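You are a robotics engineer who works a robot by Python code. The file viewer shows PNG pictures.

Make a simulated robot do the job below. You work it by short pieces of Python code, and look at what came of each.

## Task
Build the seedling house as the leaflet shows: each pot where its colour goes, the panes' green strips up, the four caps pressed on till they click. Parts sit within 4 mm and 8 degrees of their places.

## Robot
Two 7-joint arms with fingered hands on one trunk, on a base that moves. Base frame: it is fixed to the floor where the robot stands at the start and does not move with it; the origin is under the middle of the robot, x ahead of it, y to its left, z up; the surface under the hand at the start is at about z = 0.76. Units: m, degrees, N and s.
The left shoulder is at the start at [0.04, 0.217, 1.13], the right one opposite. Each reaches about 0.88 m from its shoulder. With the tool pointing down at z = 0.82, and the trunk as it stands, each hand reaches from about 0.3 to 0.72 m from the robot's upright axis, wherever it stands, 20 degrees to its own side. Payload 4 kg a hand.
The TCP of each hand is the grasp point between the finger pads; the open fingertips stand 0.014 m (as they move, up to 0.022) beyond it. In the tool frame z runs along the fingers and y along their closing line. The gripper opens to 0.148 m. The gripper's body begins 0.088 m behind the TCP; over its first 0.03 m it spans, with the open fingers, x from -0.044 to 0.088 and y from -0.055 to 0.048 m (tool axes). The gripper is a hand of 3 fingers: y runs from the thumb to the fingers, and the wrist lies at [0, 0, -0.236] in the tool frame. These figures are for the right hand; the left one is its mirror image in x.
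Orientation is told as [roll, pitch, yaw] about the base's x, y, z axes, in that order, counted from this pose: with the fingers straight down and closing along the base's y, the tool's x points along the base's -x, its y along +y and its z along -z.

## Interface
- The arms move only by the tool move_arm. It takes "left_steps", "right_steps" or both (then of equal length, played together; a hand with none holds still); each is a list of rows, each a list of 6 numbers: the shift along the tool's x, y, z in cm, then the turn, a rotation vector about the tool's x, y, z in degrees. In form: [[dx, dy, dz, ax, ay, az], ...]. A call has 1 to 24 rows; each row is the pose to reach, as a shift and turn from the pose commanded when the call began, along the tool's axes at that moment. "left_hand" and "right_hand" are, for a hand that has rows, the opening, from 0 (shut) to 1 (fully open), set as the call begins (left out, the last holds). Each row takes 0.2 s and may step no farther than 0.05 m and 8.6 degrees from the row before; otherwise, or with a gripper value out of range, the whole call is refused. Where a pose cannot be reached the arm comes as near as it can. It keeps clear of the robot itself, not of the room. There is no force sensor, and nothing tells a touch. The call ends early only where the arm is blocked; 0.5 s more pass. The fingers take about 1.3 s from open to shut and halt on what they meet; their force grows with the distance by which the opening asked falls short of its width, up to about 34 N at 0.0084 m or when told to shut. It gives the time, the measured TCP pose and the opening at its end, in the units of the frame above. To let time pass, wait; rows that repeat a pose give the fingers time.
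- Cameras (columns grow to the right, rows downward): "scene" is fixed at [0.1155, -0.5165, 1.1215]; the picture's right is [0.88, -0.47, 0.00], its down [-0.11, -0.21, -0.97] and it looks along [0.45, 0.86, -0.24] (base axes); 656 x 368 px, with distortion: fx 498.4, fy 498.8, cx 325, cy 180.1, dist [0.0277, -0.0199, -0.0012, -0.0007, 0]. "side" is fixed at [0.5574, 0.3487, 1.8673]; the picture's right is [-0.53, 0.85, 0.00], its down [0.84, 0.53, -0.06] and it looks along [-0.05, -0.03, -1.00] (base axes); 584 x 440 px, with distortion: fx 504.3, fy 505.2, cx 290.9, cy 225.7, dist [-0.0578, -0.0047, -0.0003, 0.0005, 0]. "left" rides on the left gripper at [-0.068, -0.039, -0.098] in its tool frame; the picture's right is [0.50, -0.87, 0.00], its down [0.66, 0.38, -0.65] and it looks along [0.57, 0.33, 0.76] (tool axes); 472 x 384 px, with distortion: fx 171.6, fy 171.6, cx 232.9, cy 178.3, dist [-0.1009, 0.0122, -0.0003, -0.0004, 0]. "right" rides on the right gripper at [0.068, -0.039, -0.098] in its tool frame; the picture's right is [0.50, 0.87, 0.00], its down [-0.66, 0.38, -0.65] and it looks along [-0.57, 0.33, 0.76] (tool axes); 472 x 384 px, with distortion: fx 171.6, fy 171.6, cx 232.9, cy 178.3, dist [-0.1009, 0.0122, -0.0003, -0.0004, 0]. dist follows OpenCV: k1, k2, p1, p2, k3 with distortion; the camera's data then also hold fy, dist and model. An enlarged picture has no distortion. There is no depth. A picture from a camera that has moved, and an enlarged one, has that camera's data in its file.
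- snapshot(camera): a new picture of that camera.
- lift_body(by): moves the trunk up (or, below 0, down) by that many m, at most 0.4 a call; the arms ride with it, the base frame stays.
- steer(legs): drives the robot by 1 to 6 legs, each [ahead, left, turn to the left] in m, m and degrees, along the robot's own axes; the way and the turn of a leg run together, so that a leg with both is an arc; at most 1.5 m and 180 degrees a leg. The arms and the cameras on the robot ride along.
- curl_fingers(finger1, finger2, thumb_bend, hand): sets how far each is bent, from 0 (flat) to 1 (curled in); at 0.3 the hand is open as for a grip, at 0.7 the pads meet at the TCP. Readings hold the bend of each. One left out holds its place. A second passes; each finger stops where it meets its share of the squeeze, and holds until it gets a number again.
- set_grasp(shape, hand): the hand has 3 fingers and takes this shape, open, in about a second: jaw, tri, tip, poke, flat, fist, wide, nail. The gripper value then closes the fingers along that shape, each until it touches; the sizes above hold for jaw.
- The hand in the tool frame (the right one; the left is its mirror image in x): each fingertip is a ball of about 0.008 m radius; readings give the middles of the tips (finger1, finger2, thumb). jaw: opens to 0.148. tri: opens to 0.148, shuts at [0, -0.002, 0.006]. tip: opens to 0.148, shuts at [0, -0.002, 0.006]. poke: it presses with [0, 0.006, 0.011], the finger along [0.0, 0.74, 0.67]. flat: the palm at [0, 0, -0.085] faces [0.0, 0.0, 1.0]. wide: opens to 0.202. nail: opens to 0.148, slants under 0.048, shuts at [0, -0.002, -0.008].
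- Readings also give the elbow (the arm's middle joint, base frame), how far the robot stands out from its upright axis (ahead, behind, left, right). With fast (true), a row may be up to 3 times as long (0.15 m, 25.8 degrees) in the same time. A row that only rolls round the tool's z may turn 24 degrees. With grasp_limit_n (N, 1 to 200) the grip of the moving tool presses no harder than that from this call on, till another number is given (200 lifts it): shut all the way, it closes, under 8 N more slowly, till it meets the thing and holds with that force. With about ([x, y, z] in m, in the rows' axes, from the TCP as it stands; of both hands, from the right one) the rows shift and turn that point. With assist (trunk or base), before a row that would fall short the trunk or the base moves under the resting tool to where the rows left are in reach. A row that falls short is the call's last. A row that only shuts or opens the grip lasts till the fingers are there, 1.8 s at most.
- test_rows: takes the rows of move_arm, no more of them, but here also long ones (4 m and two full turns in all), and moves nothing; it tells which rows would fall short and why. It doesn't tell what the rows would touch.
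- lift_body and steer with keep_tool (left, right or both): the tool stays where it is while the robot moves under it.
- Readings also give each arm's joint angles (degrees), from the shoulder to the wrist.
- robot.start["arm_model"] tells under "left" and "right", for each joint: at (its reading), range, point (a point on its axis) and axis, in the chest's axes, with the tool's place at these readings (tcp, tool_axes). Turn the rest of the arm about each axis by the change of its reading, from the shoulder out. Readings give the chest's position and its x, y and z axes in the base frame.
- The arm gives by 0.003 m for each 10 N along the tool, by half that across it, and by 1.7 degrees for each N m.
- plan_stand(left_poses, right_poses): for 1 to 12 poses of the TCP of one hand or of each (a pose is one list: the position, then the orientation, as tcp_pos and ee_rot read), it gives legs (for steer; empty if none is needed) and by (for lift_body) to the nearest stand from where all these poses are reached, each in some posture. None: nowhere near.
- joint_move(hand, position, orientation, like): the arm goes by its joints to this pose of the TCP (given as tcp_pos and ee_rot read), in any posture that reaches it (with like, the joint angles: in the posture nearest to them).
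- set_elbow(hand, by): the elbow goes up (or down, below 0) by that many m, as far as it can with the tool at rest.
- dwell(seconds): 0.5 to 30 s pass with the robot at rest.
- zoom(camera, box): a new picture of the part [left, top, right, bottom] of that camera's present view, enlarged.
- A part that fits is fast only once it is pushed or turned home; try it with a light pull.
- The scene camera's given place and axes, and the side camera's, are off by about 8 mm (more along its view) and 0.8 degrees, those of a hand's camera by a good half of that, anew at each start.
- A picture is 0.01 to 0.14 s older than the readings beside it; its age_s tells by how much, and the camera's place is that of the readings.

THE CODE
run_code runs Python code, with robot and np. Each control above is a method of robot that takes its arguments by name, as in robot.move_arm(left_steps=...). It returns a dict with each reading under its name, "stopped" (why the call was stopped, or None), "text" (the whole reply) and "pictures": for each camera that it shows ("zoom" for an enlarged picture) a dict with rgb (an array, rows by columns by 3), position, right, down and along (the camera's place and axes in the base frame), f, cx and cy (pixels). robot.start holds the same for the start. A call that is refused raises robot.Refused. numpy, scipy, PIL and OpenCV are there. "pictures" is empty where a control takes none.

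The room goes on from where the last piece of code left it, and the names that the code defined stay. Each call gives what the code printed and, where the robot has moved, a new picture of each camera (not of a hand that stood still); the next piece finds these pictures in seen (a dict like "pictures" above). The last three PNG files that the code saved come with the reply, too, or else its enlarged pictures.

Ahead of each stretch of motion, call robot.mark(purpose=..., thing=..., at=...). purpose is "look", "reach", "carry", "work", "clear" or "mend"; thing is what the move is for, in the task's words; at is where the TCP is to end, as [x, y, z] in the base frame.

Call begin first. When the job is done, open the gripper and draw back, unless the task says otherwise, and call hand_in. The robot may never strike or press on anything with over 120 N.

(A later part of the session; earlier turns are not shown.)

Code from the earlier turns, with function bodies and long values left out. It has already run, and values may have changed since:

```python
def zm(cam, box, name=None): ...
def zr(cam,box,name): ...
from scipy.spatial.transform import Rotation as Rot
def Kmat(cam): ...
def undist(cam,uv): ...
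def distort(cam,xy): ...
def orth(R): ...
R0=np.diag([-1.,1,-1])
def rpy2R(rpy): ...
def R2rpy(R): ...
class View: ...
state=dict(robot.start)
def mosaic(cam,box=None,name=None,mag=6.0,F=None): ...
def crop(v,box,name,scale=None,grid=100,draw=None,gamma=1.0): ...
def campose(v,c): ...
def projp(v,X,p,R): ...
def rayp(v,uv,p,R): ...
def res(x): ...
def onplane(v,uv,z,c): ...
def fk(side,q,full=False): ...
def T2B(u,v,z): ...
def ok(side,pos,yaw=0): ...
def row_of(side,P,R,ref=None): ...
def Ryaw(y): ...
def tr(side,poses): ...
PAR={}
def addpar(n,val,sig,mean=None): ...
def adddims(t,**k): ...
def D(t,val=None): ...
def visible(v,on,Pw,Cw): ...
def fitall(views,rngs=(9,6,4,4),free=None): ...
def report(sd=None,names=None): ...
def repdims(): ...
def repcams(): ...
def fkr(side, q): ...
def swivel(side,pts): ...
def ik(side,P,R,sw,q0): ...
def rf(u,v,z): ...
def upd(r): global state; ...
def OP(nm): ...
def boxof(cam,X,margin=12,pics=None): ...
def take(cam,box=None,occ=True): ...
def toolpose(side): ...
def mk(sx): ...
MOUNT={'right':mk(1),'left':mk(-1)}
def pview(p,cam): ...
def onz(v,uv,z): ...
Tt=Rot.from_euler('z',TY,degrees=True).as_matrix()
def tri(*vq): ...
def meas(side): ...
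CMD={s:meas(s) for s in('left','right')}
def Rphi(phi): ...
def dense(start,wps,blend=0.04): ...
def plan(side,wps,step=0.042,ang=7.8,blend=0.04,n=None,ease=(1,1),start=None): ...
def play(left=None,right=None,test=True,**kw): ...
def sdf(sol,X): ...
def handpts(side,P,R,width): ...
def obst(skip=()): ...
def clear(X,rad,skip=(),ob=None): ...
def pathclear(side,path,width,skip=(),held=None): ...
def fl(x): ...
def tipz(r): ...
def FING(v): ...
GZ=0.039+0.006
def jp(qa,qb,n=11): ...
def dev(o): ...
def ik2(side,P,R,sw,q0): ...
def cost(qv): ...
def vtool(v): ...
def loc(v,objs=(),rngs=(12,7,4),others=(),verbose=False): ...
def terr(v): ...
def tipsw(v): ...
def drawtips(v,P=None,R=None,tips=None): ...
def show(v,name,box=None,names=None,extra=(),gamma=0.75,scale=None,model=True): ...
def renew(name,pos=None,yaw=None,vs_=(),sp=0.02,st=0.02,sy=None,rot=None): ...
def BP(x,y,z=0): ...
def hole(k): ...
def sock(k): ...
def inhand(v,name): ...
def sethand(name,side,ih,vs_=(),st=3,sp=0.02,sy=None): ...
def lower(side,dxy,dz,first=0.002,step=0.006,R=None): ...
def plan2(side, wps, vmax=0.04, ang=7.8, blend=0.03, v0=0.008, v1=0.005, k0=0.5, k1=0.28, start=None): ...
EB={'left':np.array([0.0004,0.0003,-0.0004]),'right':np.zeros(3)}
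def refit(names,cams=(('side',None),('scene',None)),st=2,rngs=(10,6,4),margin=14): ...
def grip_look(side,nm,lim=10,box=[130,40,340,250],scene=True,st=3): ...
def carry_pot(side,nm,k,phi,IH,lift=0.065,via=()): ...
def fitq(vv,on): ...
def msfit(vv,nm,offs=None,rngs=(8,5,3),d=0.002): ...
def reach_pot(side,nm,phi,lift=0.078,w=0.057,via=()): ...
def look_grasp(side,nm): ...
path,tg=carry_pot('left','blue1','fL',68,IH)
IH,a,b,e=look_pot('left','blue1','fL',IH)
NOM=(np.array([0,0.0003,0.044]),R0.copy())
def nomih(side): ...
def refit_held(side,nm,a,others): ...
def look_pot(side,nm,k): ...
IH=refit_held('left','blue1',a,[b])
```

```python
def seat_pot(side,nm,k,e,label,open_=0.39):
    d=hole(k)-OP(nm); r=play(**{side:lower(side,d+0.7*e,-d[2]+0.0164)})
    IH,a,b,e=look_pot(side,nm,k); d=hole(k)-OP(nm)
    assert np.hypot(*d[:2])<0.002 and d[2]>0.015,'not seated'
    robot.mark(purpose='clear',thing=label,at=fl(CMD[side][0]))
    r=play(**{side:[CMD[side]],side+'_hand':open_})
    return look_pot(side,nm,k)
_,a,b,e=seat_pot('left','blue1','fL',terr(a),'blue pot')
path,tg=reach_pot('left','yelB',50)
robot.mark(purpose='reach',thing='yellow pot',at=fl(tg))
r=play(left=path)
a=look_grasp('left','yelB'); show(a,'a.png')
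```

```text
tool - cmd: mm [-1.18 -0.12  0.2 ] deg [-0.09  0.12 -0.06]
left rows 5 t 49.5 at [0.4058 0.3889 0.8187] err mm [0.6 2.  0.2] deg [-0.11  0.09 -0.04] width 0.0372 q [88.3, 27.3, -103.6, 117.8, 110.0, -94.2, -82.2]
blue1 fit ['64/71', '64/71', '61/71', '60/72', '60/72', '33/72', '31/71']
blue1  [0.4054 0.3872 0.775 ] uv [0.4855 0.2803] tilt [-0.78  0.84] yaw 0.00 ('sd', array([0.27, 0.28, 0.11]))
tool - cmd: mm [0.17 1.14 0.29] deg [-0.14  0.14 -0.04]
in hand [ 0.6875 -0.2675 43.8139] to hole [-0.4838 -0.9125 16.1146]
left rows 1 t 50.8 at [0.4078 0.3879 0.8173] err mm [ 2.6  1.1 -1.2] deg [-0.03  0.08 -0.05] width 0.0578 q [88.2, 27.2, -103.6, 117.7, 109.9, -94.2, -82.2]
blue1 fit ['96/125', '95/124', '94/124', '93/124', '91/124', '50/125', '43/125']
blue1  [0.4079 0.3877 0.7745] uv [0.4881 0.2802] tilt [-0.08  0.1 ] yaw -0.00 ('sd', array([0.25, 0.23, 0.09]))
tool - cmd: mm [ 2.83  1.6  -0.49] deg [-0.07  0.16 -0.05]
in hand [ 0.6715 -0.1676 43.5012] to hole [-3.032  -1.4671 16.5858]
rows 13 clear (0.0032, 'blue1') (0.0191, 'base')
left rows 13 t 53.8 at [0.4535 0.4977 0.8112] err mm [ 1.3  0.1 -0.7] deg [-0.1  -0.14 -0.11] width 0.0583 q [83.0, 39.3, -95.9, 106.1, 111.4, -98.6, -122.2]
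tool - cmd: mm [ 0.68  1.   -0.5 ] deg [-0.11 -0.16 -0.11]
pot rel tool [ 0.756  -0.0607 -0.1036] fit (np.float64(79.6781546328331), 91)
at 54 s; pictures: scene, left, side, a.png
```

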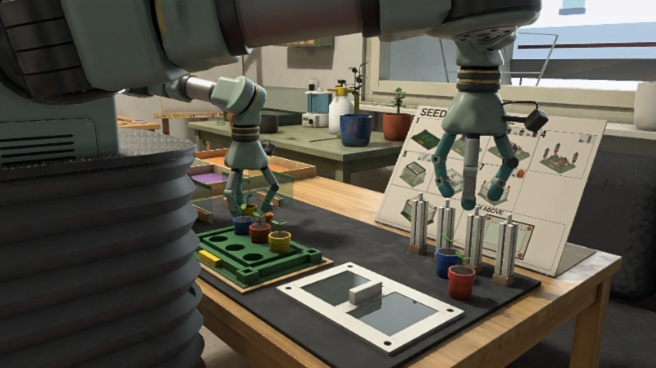

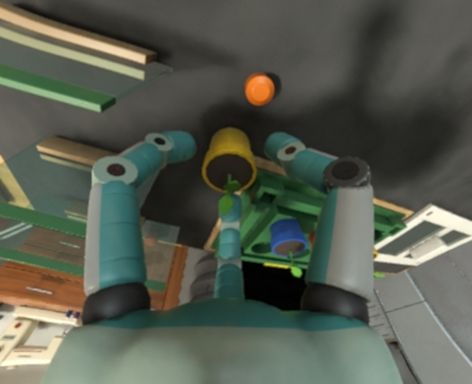

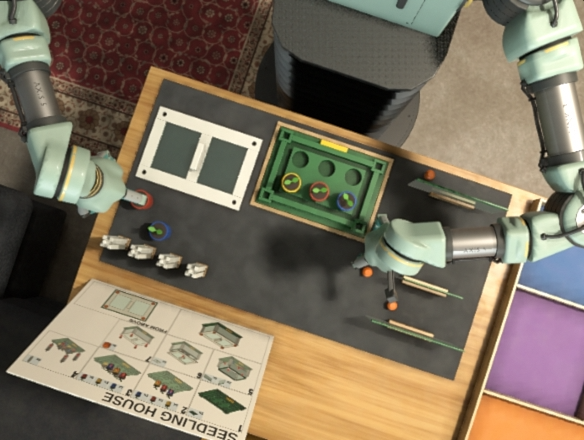

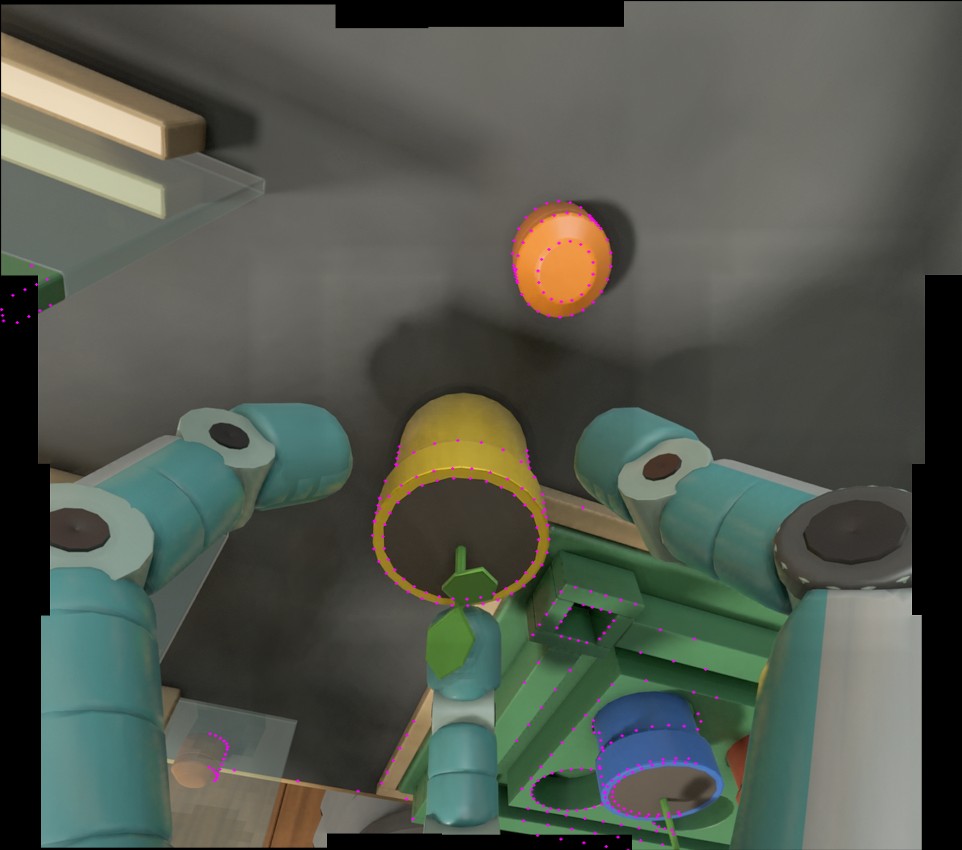

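```python
def refit(names,extra=(),cams=('side','scene'),st=1,margin=10,d=0.0015):
    X=np.vstack([OP(n)+np.array(o) for n in names for o in((0,0,0),(0,0,0.05),(.02,.02,0),(-.02,-.02,0),(.02,-.02,0),(-.02,.02,0))])
    vv=[take(c,boxof(c,X,margin)) for c in cams]+list(extra)
    for n in names: renew(n,vs_=vv,st=st,sp=0.004)
    for n in names: sd=msfit(vv,n,d=d); report(sd,[n])
    return vv
vv=refit(['yelA','red1','blue1'],extra=[a])
for n,k in(('yelA','fR'),('red1','fM'),('blue1','fL')): print(n,Tt.T@(OP(n)-hole(k))*1000)
show(vv[0],'a.png',model=False); show(vv[1],'b.png',model=False)
print(state['chest position'],state['chest axes'],state['robot x, y, heading'])
```

```text
yelA fit ['155/169', '155/169', '155/169', '155/169', '155/169', '155/169', '155/169']
yelA   [0.4345 0.2686 0.7745] uv [0.4857 0.1582] tilt [-0.01 -0.09] yaw 0.05 ('sd', array([0.19, 0.19, 0.07]))
red1 fit ['150/162', '150/162', '149/162', '149/162', '149/162', '149/162', '149/162']
red1   [0.4191 0.328  0.7746] uv [0.4848 0.2196] tilt [-0.09 -0.08] yaw 0.16 ('sd', array([0.21, 0.2 , 0.07]))
blue1 fit ['202/224', '92/220', '92/219', '91/219', '88/224', '85/220', '75/223']
blue1  [0.4055 0.3872 0.7745] uv [0.4856 0.2803] tilt [-0.17 -0.08] yaw -0.00 ('sd', array([0.14, 0.16, 0.05]))
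yelA [  0.9628  -0.9933 -16.5875]
red1 [ -0.0114   0.244  -16.5507]
blue1 [  0.8147   0.7338 -16.5877]
[0.0378, 0.2103, 1.1367] [[0.9713, 0.2377, -0.0048], [-0.2377, 0.9712, -0.0137], [0.0014, 0.0145, 0.9999]] [0.0384, 0.1955, 13.8]
at 54 s; pictures: a.png, b.png
```

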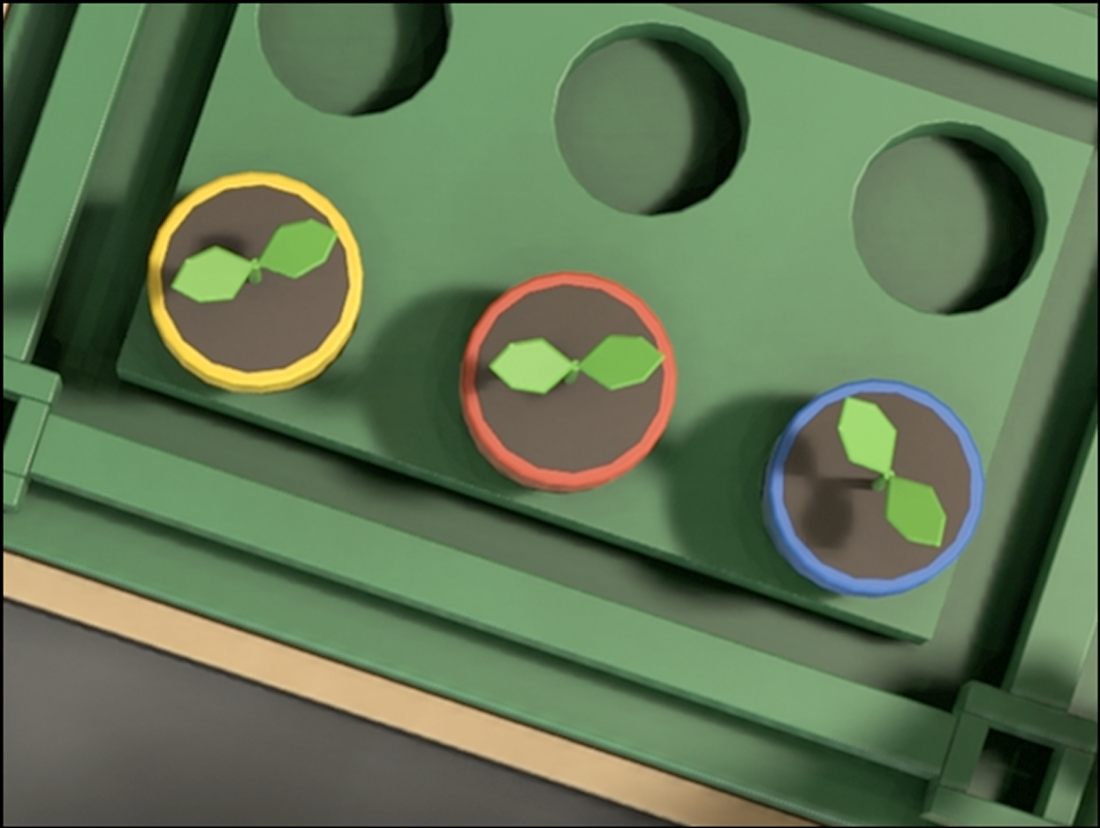

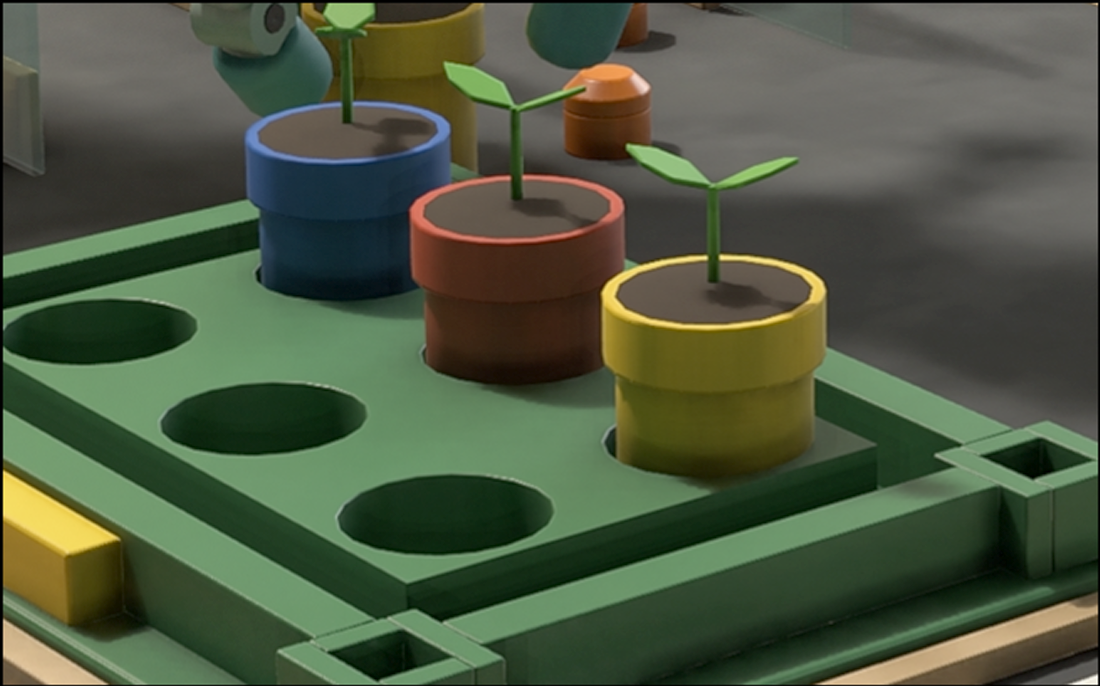

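```python
_take0=take
def take(cam,box=None):
    v=_take0(cam,box)
    if cam in('left','right'):
        P,R=CMD[cam][0]+EB[cam],Rot.from_rotvec(ERB[cam]).as_matrix()@CMD[cam][1]
        Cw=P+R@MOUNT[cam][0]; Rc=R@MOUNT[cam][1]
        n=np.r_[v.R0.T@(Cw-v.p0),Rot.from_matrix(v.R0.T@Rc).as_rotvec()]
        w=np.r_[[0.6]*3,[0.3]*3] if np.linalg.norm(n[:3])<0.004 else np.zeros(6)
        addpar('n_'+v.name,n*w,[.0012]*3+[np.radians(.1)]*3); v.tp,v.tR=vtool(v); v.occ[0 if cam=='left' else -2 if False else 0]=v.occ[0]
    return v
ERB={'left':np.radians([-0.1,0.03,0.03]),'right':np.zeros(3)}
EB['left']=np.array([0.0001,0.0004,-0.0002])
def vfit(v,skip=(),d=0.0012):
    # pose of a hand view from the things that stand still, several starts
    k='n_'+v.name; x0=PAR[k].copy(); names=[n for n in v.objs if n not in skip]; res_=[]
    for o in [(0,0,0),(d,0,0),(-d,0,0),(0,d,0),(0,-d,0)]:
        PAR[k]=x0.copy(); PAR[k][:3]+=o; v.obs={}
        for rg in(10,6,3): find(v,rg,names); solve([v],[k],iters=2)
        q=[fitq([v],v.objs[n]) for n in names]; res_.append((sum(a for a,b in q),sum(b for a,b in q),PAR[k].copy()))
    res_.sort(key=lambda a:-a[0]); PAR[k]=res_[0][2]; v.obs={}; find(v,3,names); sd=solve([v],[k],iters=2)
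    print('view fit',[f'{g:.0f}/{n}' for g,n,_ in res_],'sd',(sd[k][:3]*1000).round(2))
def est(side): return CMD[side][0]+EB[side],Rot.from_rotvec(ERB[side]).as_matrix()@CMD[side][1]
def sethand(name,side,ih,vs_=(),st=3,sp=0.02,sy=None,tool=None):
    P,R=tool or est(side); p=P+R@ih[0]; Ro=R@ih[1]; zz=Ro[:,2]; ax=np.cross(Z,zz); tl=ax/max(np.linalg.norm(ax),1e-9)*np.arccos(np.clip(zz[2],-1,1))
    Rz=Rot.from_rotvec(tl).as_matrix().T@Ro
    return renew(name,p,np.degrees(np.arctan2(Rz[1,0],Rz[0,0])),vs_=vs_,st=st,sp=sp,sy=sy,rot=tl[:2])
GOOD=[]
def look_pot(side,nm,k):
    sethand(nm,side,nomih(side)); a=take(side,[110,30,360,260]); b=take('scene',boxof('scene',[OP(nm),OP(nm)+Z*0.06],28))
    vfit(a,[nm]); sethand(nm,side,nomih(side),vs_=[a,b],st=1,sp=0.003,tool=vtool(a)); sd=msfit([a,b],nm,rngs=(9,5,3),d=0.0012); report(sd,[nm]); ih=inhand(a,nm)
    e=terr(a); print('in hand',ih[0]*1000,'to hole',(hole(k)-OP(nm))*1000,'reading err',(meas(side)[0]-vtool(a)[0])*1000); GOOD.append(a)
    return ih,a,b,e
def look_grasp(side,nm):
    a=take(side,[110,30,360,260]); vfit(a); e=terr(a); GOOD.append(a)
    P,R=vtool(a); print('pot rel tool',R.T@(OP(nm)+Z*GZ-P)*1000,'fit',fitq([a],CUR[nm])); return a
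r=play(left=[CMD['left']],left_hand=0.0,grasp_limit_n=10); print(state['left_fingertips'])
path,tg=carry_pot('left','yelB','nM',42,nomih('left'),lift=0.10)
print([ (Tt.T@p[0]).round(3) for p in path])
```

```text
left rows 1 t 55.4 at [0.4534 0.4978 0.8111] err mm [ 1.2  0.2 -0.9] deg [-0.1  -0.15 -0.09] width 0.0375 q [83.0, 39.3, -95.9, 106.1, 111.4, -98.6, -122.2]
[[-0.0223, 0.0142, 0.0055], [0.0223, 0.0131, 0.0054], [-0.0001, -0.0252, 0.0052]]
rows 14 pot clear (0.0082, 'base') hand clear (0.0123, 'red1')
[array([0.557, 0.377, 0.822]), array([0.557, 0.377, 0.838]), array([0.557, 0.377, 0.863]), array([0.555, 0.375, 0.9  ]), array([0.534, 0.348, 0.912]), array([0.51 , 0.318, 0.912]), array([0.485, 0.289, 0.912]), array([0.461, 0.259, 0.912]), array([0.439, 0.231, 0.911]), array([0.429, 0.219, 0.892]), array([0.429, 0.219, 0.873]), array([0.429, 0.219, 0.86 ]), array([0.429, 0.219, 0.85 ]), array([0.429, 0.219, 0.843])]
at 55 s; pictures: scene, left, side
```

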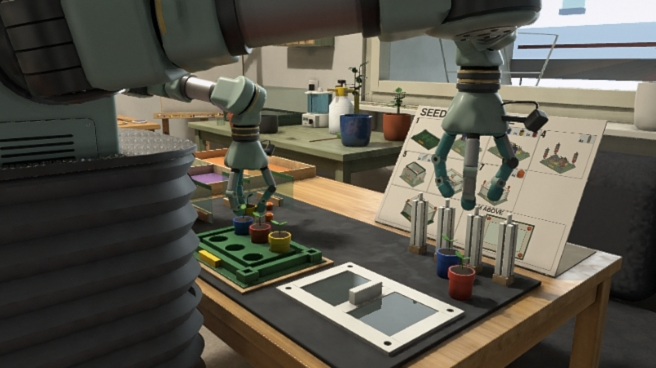

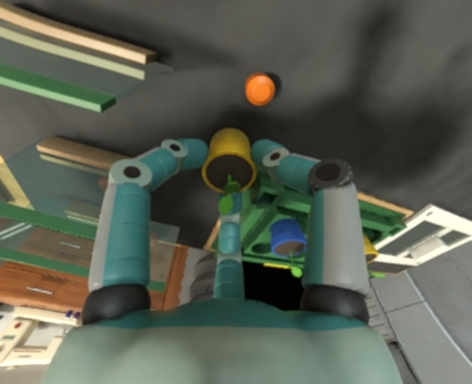

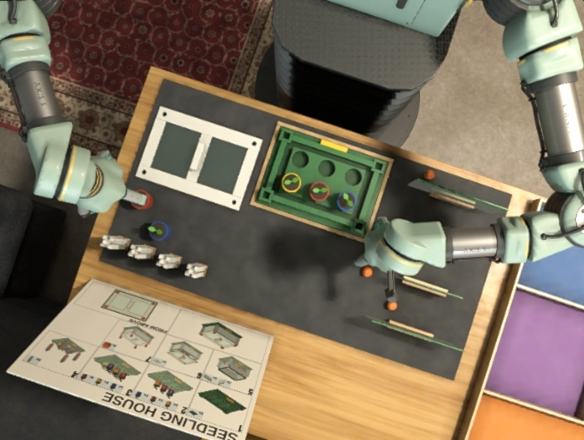

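```python
robot.mark(purpose='carry',thing='yellow pot',at=fl(tg-Z*0.024))
r=play(left=path)
IH,a,b,e=look_pot('left','yelB','nM'); show(a,'a.png'); show(b,'b.png')
```

```text
left rows 14 t 58.7 at [0.3647 0.3143 0.8437] err mm [0.1 0.3 0.4] deg [-0.13 -0.03  0.03] width 0.0369 q [90.2, 16.7, -101.7, 124.3, 113.0, -97.2, -90.5]
view fit ['297/406', '297/406', '297/406', '295/405', '196/409'] sd [0.09 0.11 0.05]
yelB fit ['81/89', '81/89', '81/89', '81/89', '81/89', '81/89', '44/87']
yelB   [0.3643 0.313  0.799 ] uv [0.428 0.218] tilt [-0.51  0.15] yaw -0.05 ('sd', array([0.17, 0.19, 0.08]))
tool - cmd: mm [-0.02  0.22  0.3 ] deg [-0.15 -0.06 -0.02]
in hand [ 1.0687 -0.2468 44.6183] to hole [ 0.2284  1.491  -7.8861] reading err [0.1031 0.1204 0.082 ]
at 59 s; pictures: scene, left, side, a.png, b.png
```

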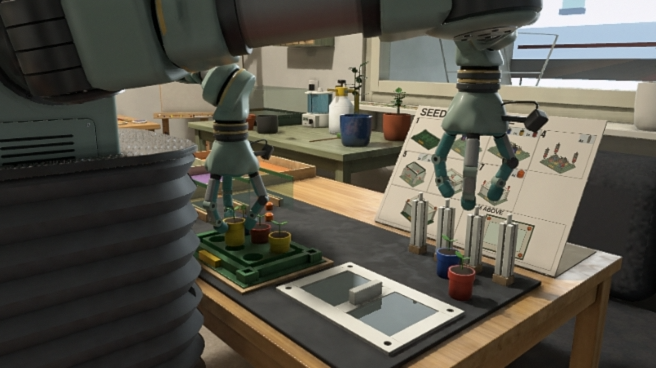

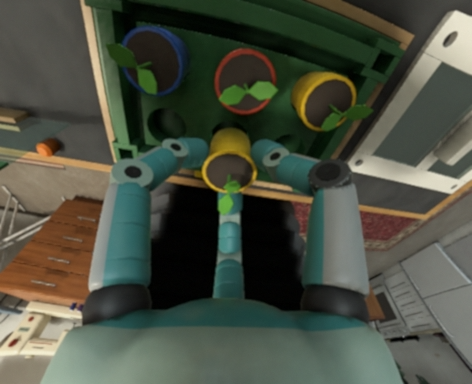

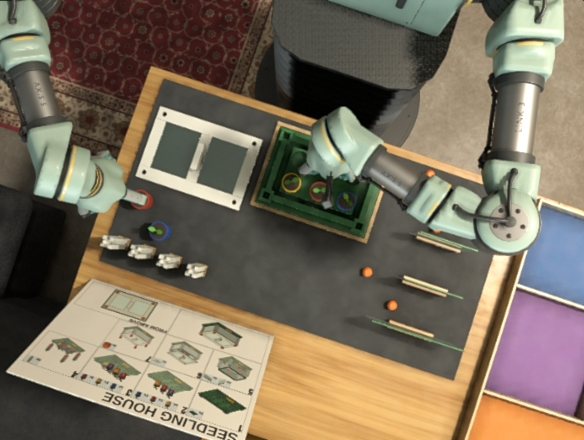

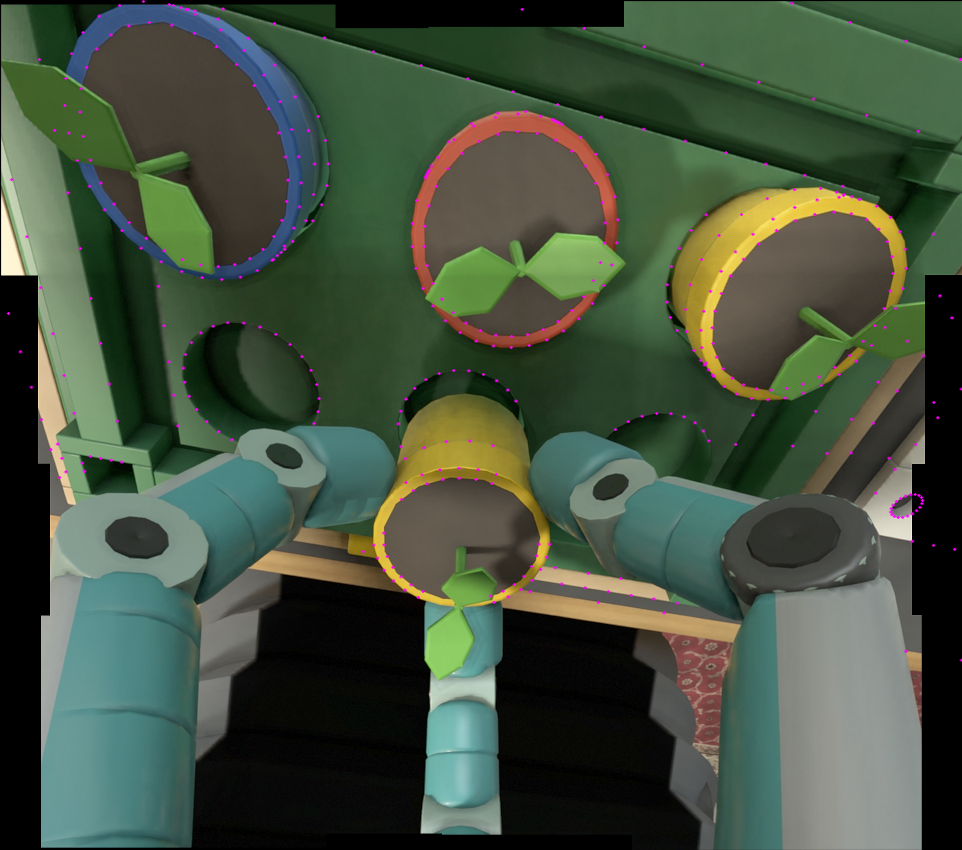

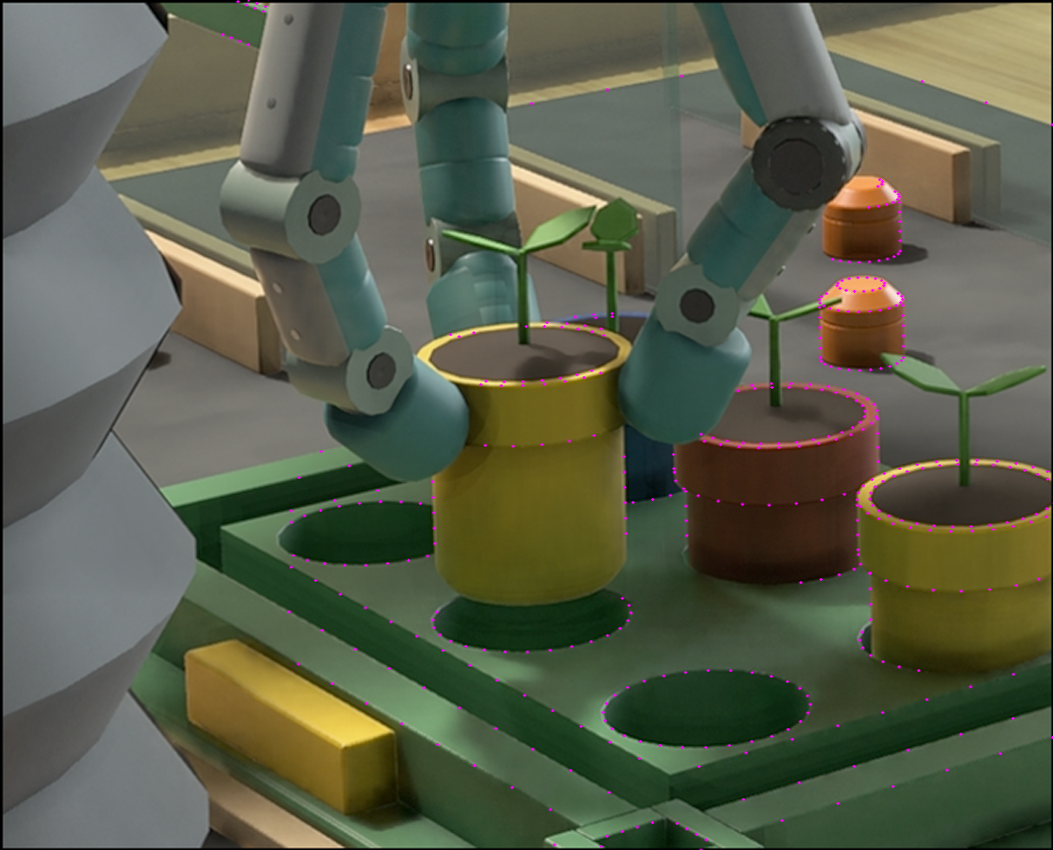

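```python
def seat_pot(side,nm,k,e,label,open_=0.39):
    d=hole(k)-OP(nm); r=play(**{side:lower(side,d+0.5*(e-EB[side]),-d[2]+0.0164)})
    IH,a,b,e=look_pot(side,nm,k); d=hole(k)-OP(nm)
    assert np.hypot(*d[:2])<0.002 and d[2]>0.015,'not seated'
    robot.mark(purpose='clear',thing=label,at=fl(CMD[side][0]))
    r=play(**{side:[CMD[side]],side+'_hand':open_})
    return a,b
a,b=seat_pot('left','yelB','nM',e,'yellow pot')
ar=take('right',[110,30,360,260]); vfit(ar); er=terr(ar); print(Rot.from_matrix(vtool(ar)[1]@CMD['right'][1].T).as_rotvec(degrees=True))
show(ar,'a.png')
```

```text
left rows 5 t 60.1 at [0.3652 0.3159 0.8188] err mm [ 0.3  0.5 -0.2] deg [-0.18 -0.11 -0.  ] width 0.0366 q [86.8, 17.0, -103.0, 123.4, 109.0, -96.9, -91.0]
view fit ['229/305', '228/305', '219/305', '205/304', '87/305'] sd [0.11 0.1  0.05]
yelB fit ['76/83', '76/83', '73/83', '72/83', '70/83', '69/83', '37/77']
yelB   [0.3645 0.3146 0.7746] uv [0.4285 0.2194] tilt [-0.15  0.03] yaw -0.02 ('sd', array([0.22, 0.21, 0.08]))
tool - cmd: mm [0.09 0.33 0.3 ] deg [-0.2  -0.1  -0.02]
in hand [ 1.1148 -0.112  44.7252] to hole [ 0.0567 -0.02   16.5071] reading err [ 0.2402  0.1632 -0.5175]
left rows 1 t 61.3 at [0.3655 0.3164 0.8185] err mm [ 0.6  1.  -0.5] deg [-0.18 -0.11  0.  ] width 0.057 q [86.8, 17.1, -103.0, 123.3, 108.9, -96.9, -91.2]
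view fit ['774/1025', '770/1025', '760/1022', '502/1023', '433/1037'] sd [0.12 0.09 0.06]
tool - cmd: mm [-1.08 -2.97 -0.96] deg [-0.2  -0.2   0.04]
[-0.1968 -0.1972  0.0372]
at 61 s; pictures: scene, left, side, a.png
```

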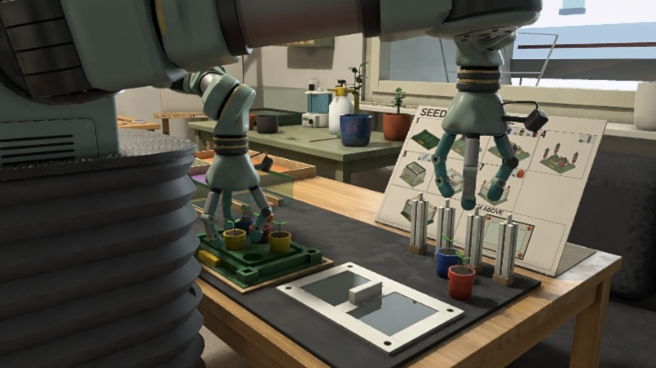

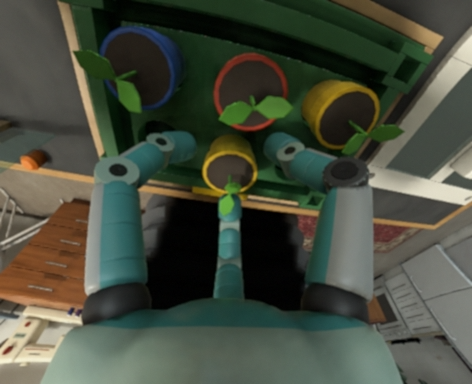

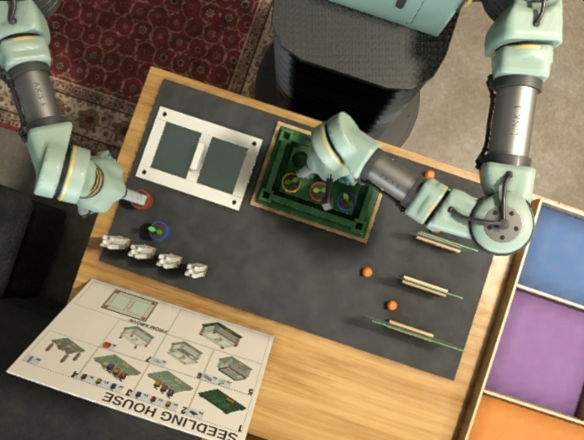

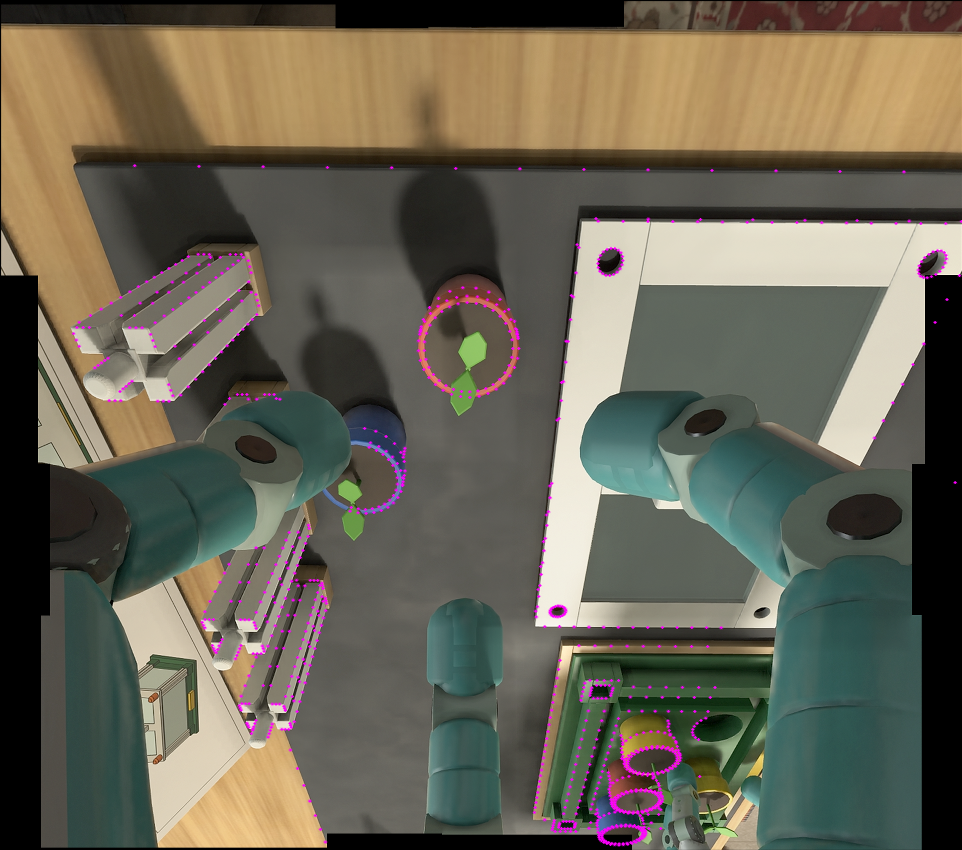

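```python
CMD['right']=vtool(ar); GOOD.append(ar)
P0,Rc_=CMD['left']; park=OP('pane4')+Z*0.075
pl=plan2('left',[(P0+Z*0.085,Rc_),(park,Rphi(90))],v1=0.015,k1=0.5)
tg=OP('red2')+Z*GZ; pr=plan2('right',[(tg,Rphi(60))],v0=0.012)
pr=[CMD['right']]*(len(pl)-len(pr))+pr
print(len(pl),pathclear('left',pl,0.057),pathclear('right',pr,0.057))
robot.mark(purpose='reach',thing='red pot',at=fl(tg))
r=play(left=pl,right=pr)
a=look_grasp('right','red2'); show(a,'a.png',extra=drawtips(a))
```

```text
14 (0.0017, 'yelA') (0.0054, 'red2')
left rows 14 t 64.9 at [0.5648 0.6534 0.9274] err mm [ 0.5  1.2 -1.8] deg [-0.16 -0.18 -0.17] width 0.0572 q [96.6, 35.2, -97.3, 62.5, 130.5, -108.6, -118.5]
right rows 14 t 64.9 at [0.6356 0.0167 0.8111] err mm [ 0.8  2.2 -0.4] deg [ 0.33  0.16 -0.05] width 0.0565 q [87.5, 48.5, -103.0, 86.0, -115.8, 88.2, 41.8]
view fit ['300/362', '299/362', '287/362', '137/348', '96/346'] sd [0.1  0.1  0.07]
tool - cmd: mm [-0.69  2.22 -1.04] deg [ 0.3   0.07 -0.02]
pot rel tool [ 1.9306 -1.2885 -1.0509] fit (np.float64(74.66819423949721), 90)
at 65 s; pictures: scene, right, left, side, a.png
```

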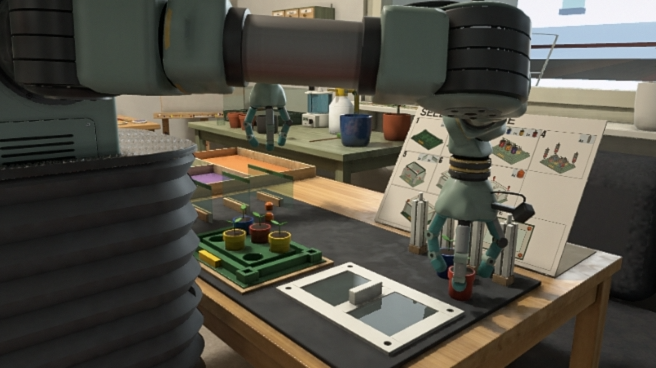

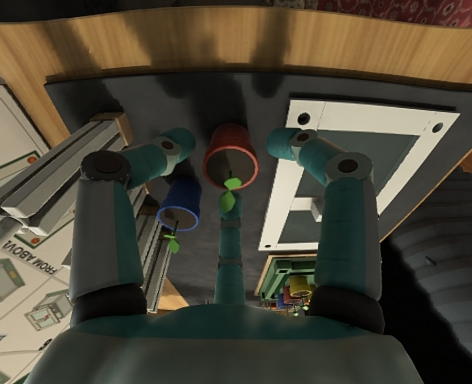

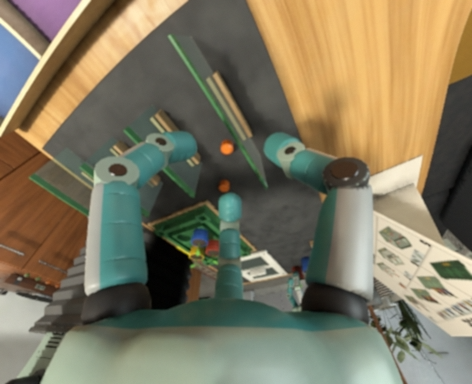

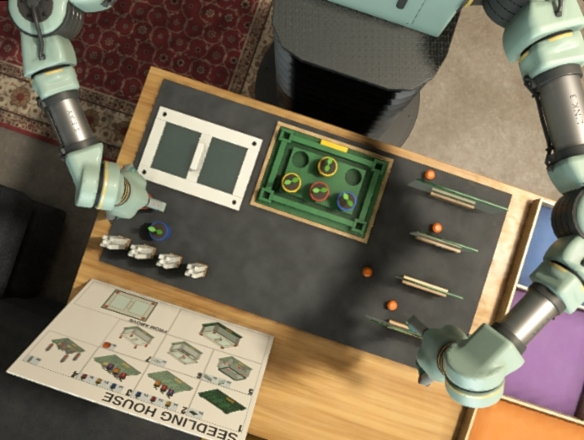

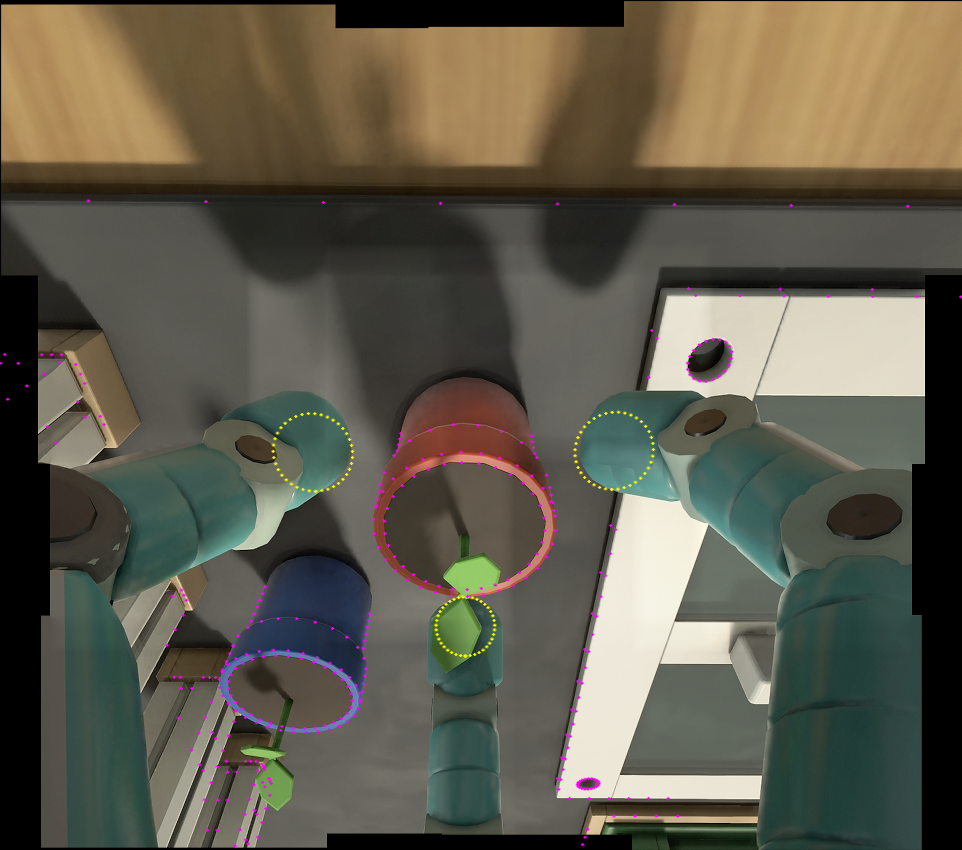

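```python
CMD['right']=vtool(a)
tg=OP('red2')+Z*GZ
r=play(right=[(tg,Rphi(60))])
r=play(right=[CMD['right']],right_hand=0.0,grasp_limit_n=10); print(state['right_fingertips'])
vv=refit(['yelA','red1','blue1','yelB'])
for n,k in(('yelA','fR'),('red1','fM'),('blue1','fL'),('yelB','nM')): print(n,Tt.T@(OP(n)-hole(k))*1000)
path,tg=carry_pot('right','red2','nL',47,nomih('right'),lift=0.10)
print([ (Tt.T@p[0]).round(3) for p in path])
print(robot.test_rows(right_steps=[row_of('right',*p) for p in path])['text'])
```

```text
right rows 1 t 65.5 at [0.6371 0.0144 0.812 ] err mm [ 2.3 -0.1  0.6] deg [-0.1   0.36 -0.07] width 0.0565 q [87.7, 48.4, -103.3, 85.5, -115.8, 88.7, 41.2]
right rows 1 t 67.3 at [0.6372 0.0145 0.8119] err mm [ 2.4 -0.   0.4] deg [-0.2   0.38 -0.07] width 0.0361 q [87.7, 48.3, -103.4, 85.5, -115.8, 88.8, 41.2]
[[0.023, 0.0138, 0.0045], [-0.0204, 0.012, 0.0062], [-0.0001, -0.0251, 0.0052]]
yelA fit ['156/171', '156/171', '156/171', '156/171', '156/171', '156/171', '156/171']
yelA   [0.4345 0.2686 0.7746] uv [0.4857 0.1582] tilt [-0.04 -0.05] yaw 0.05 ('sd', array([0.19, 0.19, 0.07]))
red1 fit ['148/162', '148/162', '148/162', '148/162', '148/162', '148/162', '148/162']
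red1   [0.419  0.328  0.7746] uv [0.4847 0.2196] tilt [-0.11 -0.04] yaw 0.16 ('sd', array([0.21, 0.2 , 0.07]))
blue1 fit ['135/158', '135/158', '135/158', '135/158', '135/158', '135/158', '135/158']
blue1  [0.4056 0.3871 0.7746] uv [0.4856 0.2801] tilt [-0.19 -0.1 ] yaw -0.00 ('sd', array([0.24, 0.21, 0.08]))
yelB fit ['155/170', '155/170', '155/170', '155/170', '155/170', '155/170', '112/170']
yelB   [0.3649 0.3148 0.7747] uv [0.429  0.2196] tilt [-0.06 -0.08] yaw -0.02 ('sd', array([0.18, 0.19, 0.07]))
yelA [  0.905   -0.9944 -16.5172]
red1 [ -0.0478   0.216  -16.4833]
blue1 [  0.8252   0.6235 -16.4998]
yelB [  0.4616   0.2113 -16.4575]
rows 20 pot clear (0.008, 'base') hand clear (0.0097, 'blue1')
[array([ 0.62 , -0.136,  0.822]), array([ 0.62 , -0.136,  0.839]), array([ 0.62 , -0.136,  0.866]), array([ 0.618, -0.131,  0.904]), array([ 0.602, -0.097,  0.911]), array([ 0.586, -0.062,  0.911]), array([ 0.569, -0.026,  0.911]), array([0.553, 0.01 , 0.911]), array([0.536, 0.046, 0.911]), array([0.52 , 0.082, 0.911]), array([0.503, 0.118, 0.911]), array([0.487, 0.154, 0.911]), array([0.47 , 0.19 , 0.911]), array([0.453, 0.226, 0.911]), array([0.437, 0.261, 0.911]), array([0.429, 0.279, 0.894]), array([0.429, 0.279, 0.874]), array([0.429, 0.279, 0.86 ]), array([0.429, 0.279, 0.85 ]), array([0.429, 0.279, 0.843])]
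every row is in reach
right fingertips at the last pose, as now bent (base frame): [[0.328, 0.359, 0.839], [0.352, 0.397, 0.838], [0.374, 0.36, 0.838]]
at 67 s; pictures: scene, right, side, 818_zoom.png, 820_zoom.png, 821_zoom.png
```

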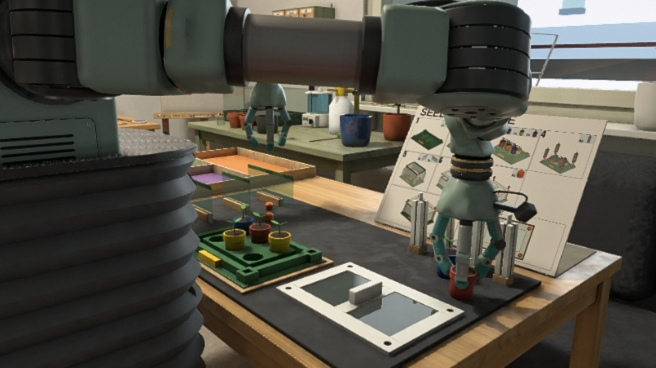

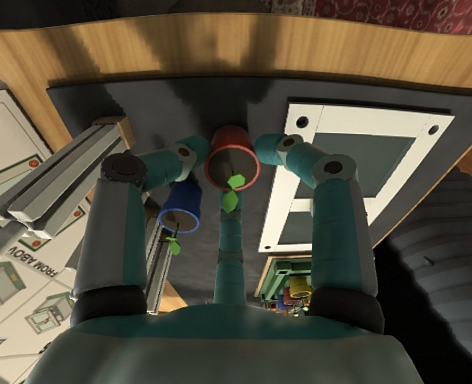

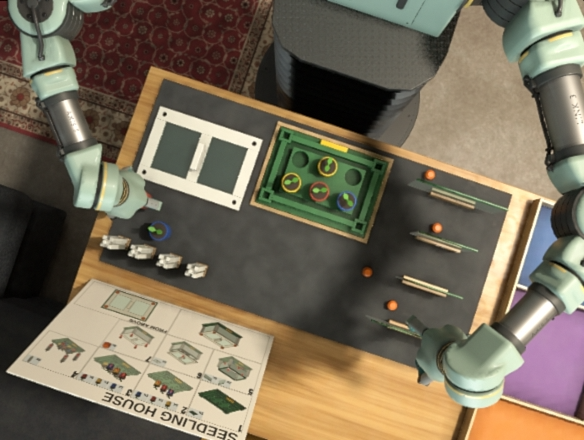

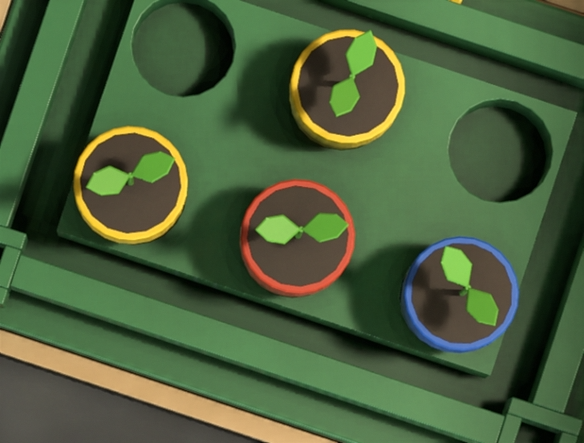

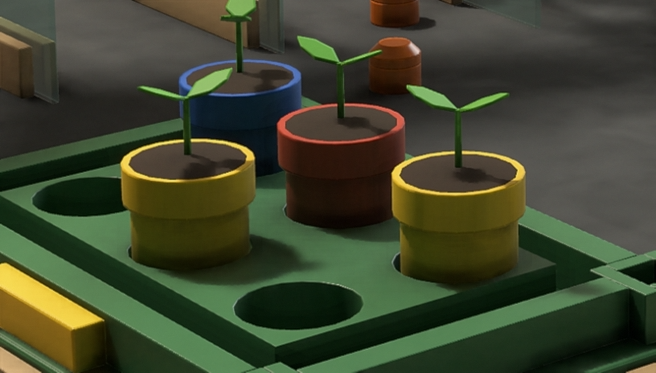

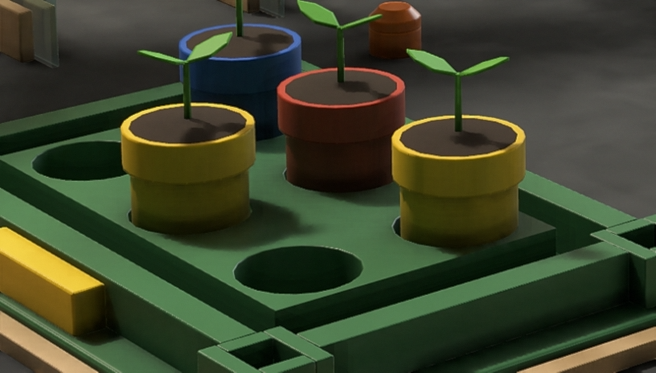

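```python
robot.mark(purpose='carry',thing='red pot',at=fl(tg-Z*0.024))
r=play(right=path)
IH,a,b,e=look_pot('right','red2','nL'); show(a,'a.png'); show(b,'b.png')
```

```text
right rows 20 t 71.9 at [0.3525 0.3725 0.8428] err mm [ 1.9 -0.4 -0.3] deg [-0.07  0.08 -0.19] width 0.036 q [85.8, 0.5, -95.8, 108.8, -128.3, 102.8, 119.8]
view fit ['274/349', '273/349', '273/349', '165/340', '147/360'] sd [0.1  0.11 0.05]
red2 fit ['64/78', '44/70', '44/70', '43/70', '42/70', '35/69', '34/71']
red2   [0.3507 0.3731 0.7985] uv [0.429  0.2795] tilt [ 2.25 -0.76] yaw 0.16 ('sd', array([0.25, 0.24, 0.13]))
tool - cmd: mm [ 0.36  0.59 -1.04] deg [-0.13  0.08 -0.03]
in hand [ 0.3402  0.0242 43.6133] to hole [-0.3766 -0.0629 -7.3453] reading err [ 1.5482 -0.993   0.7404]
at 72 s; pictures: scene, right, side, a.png, b.png
```

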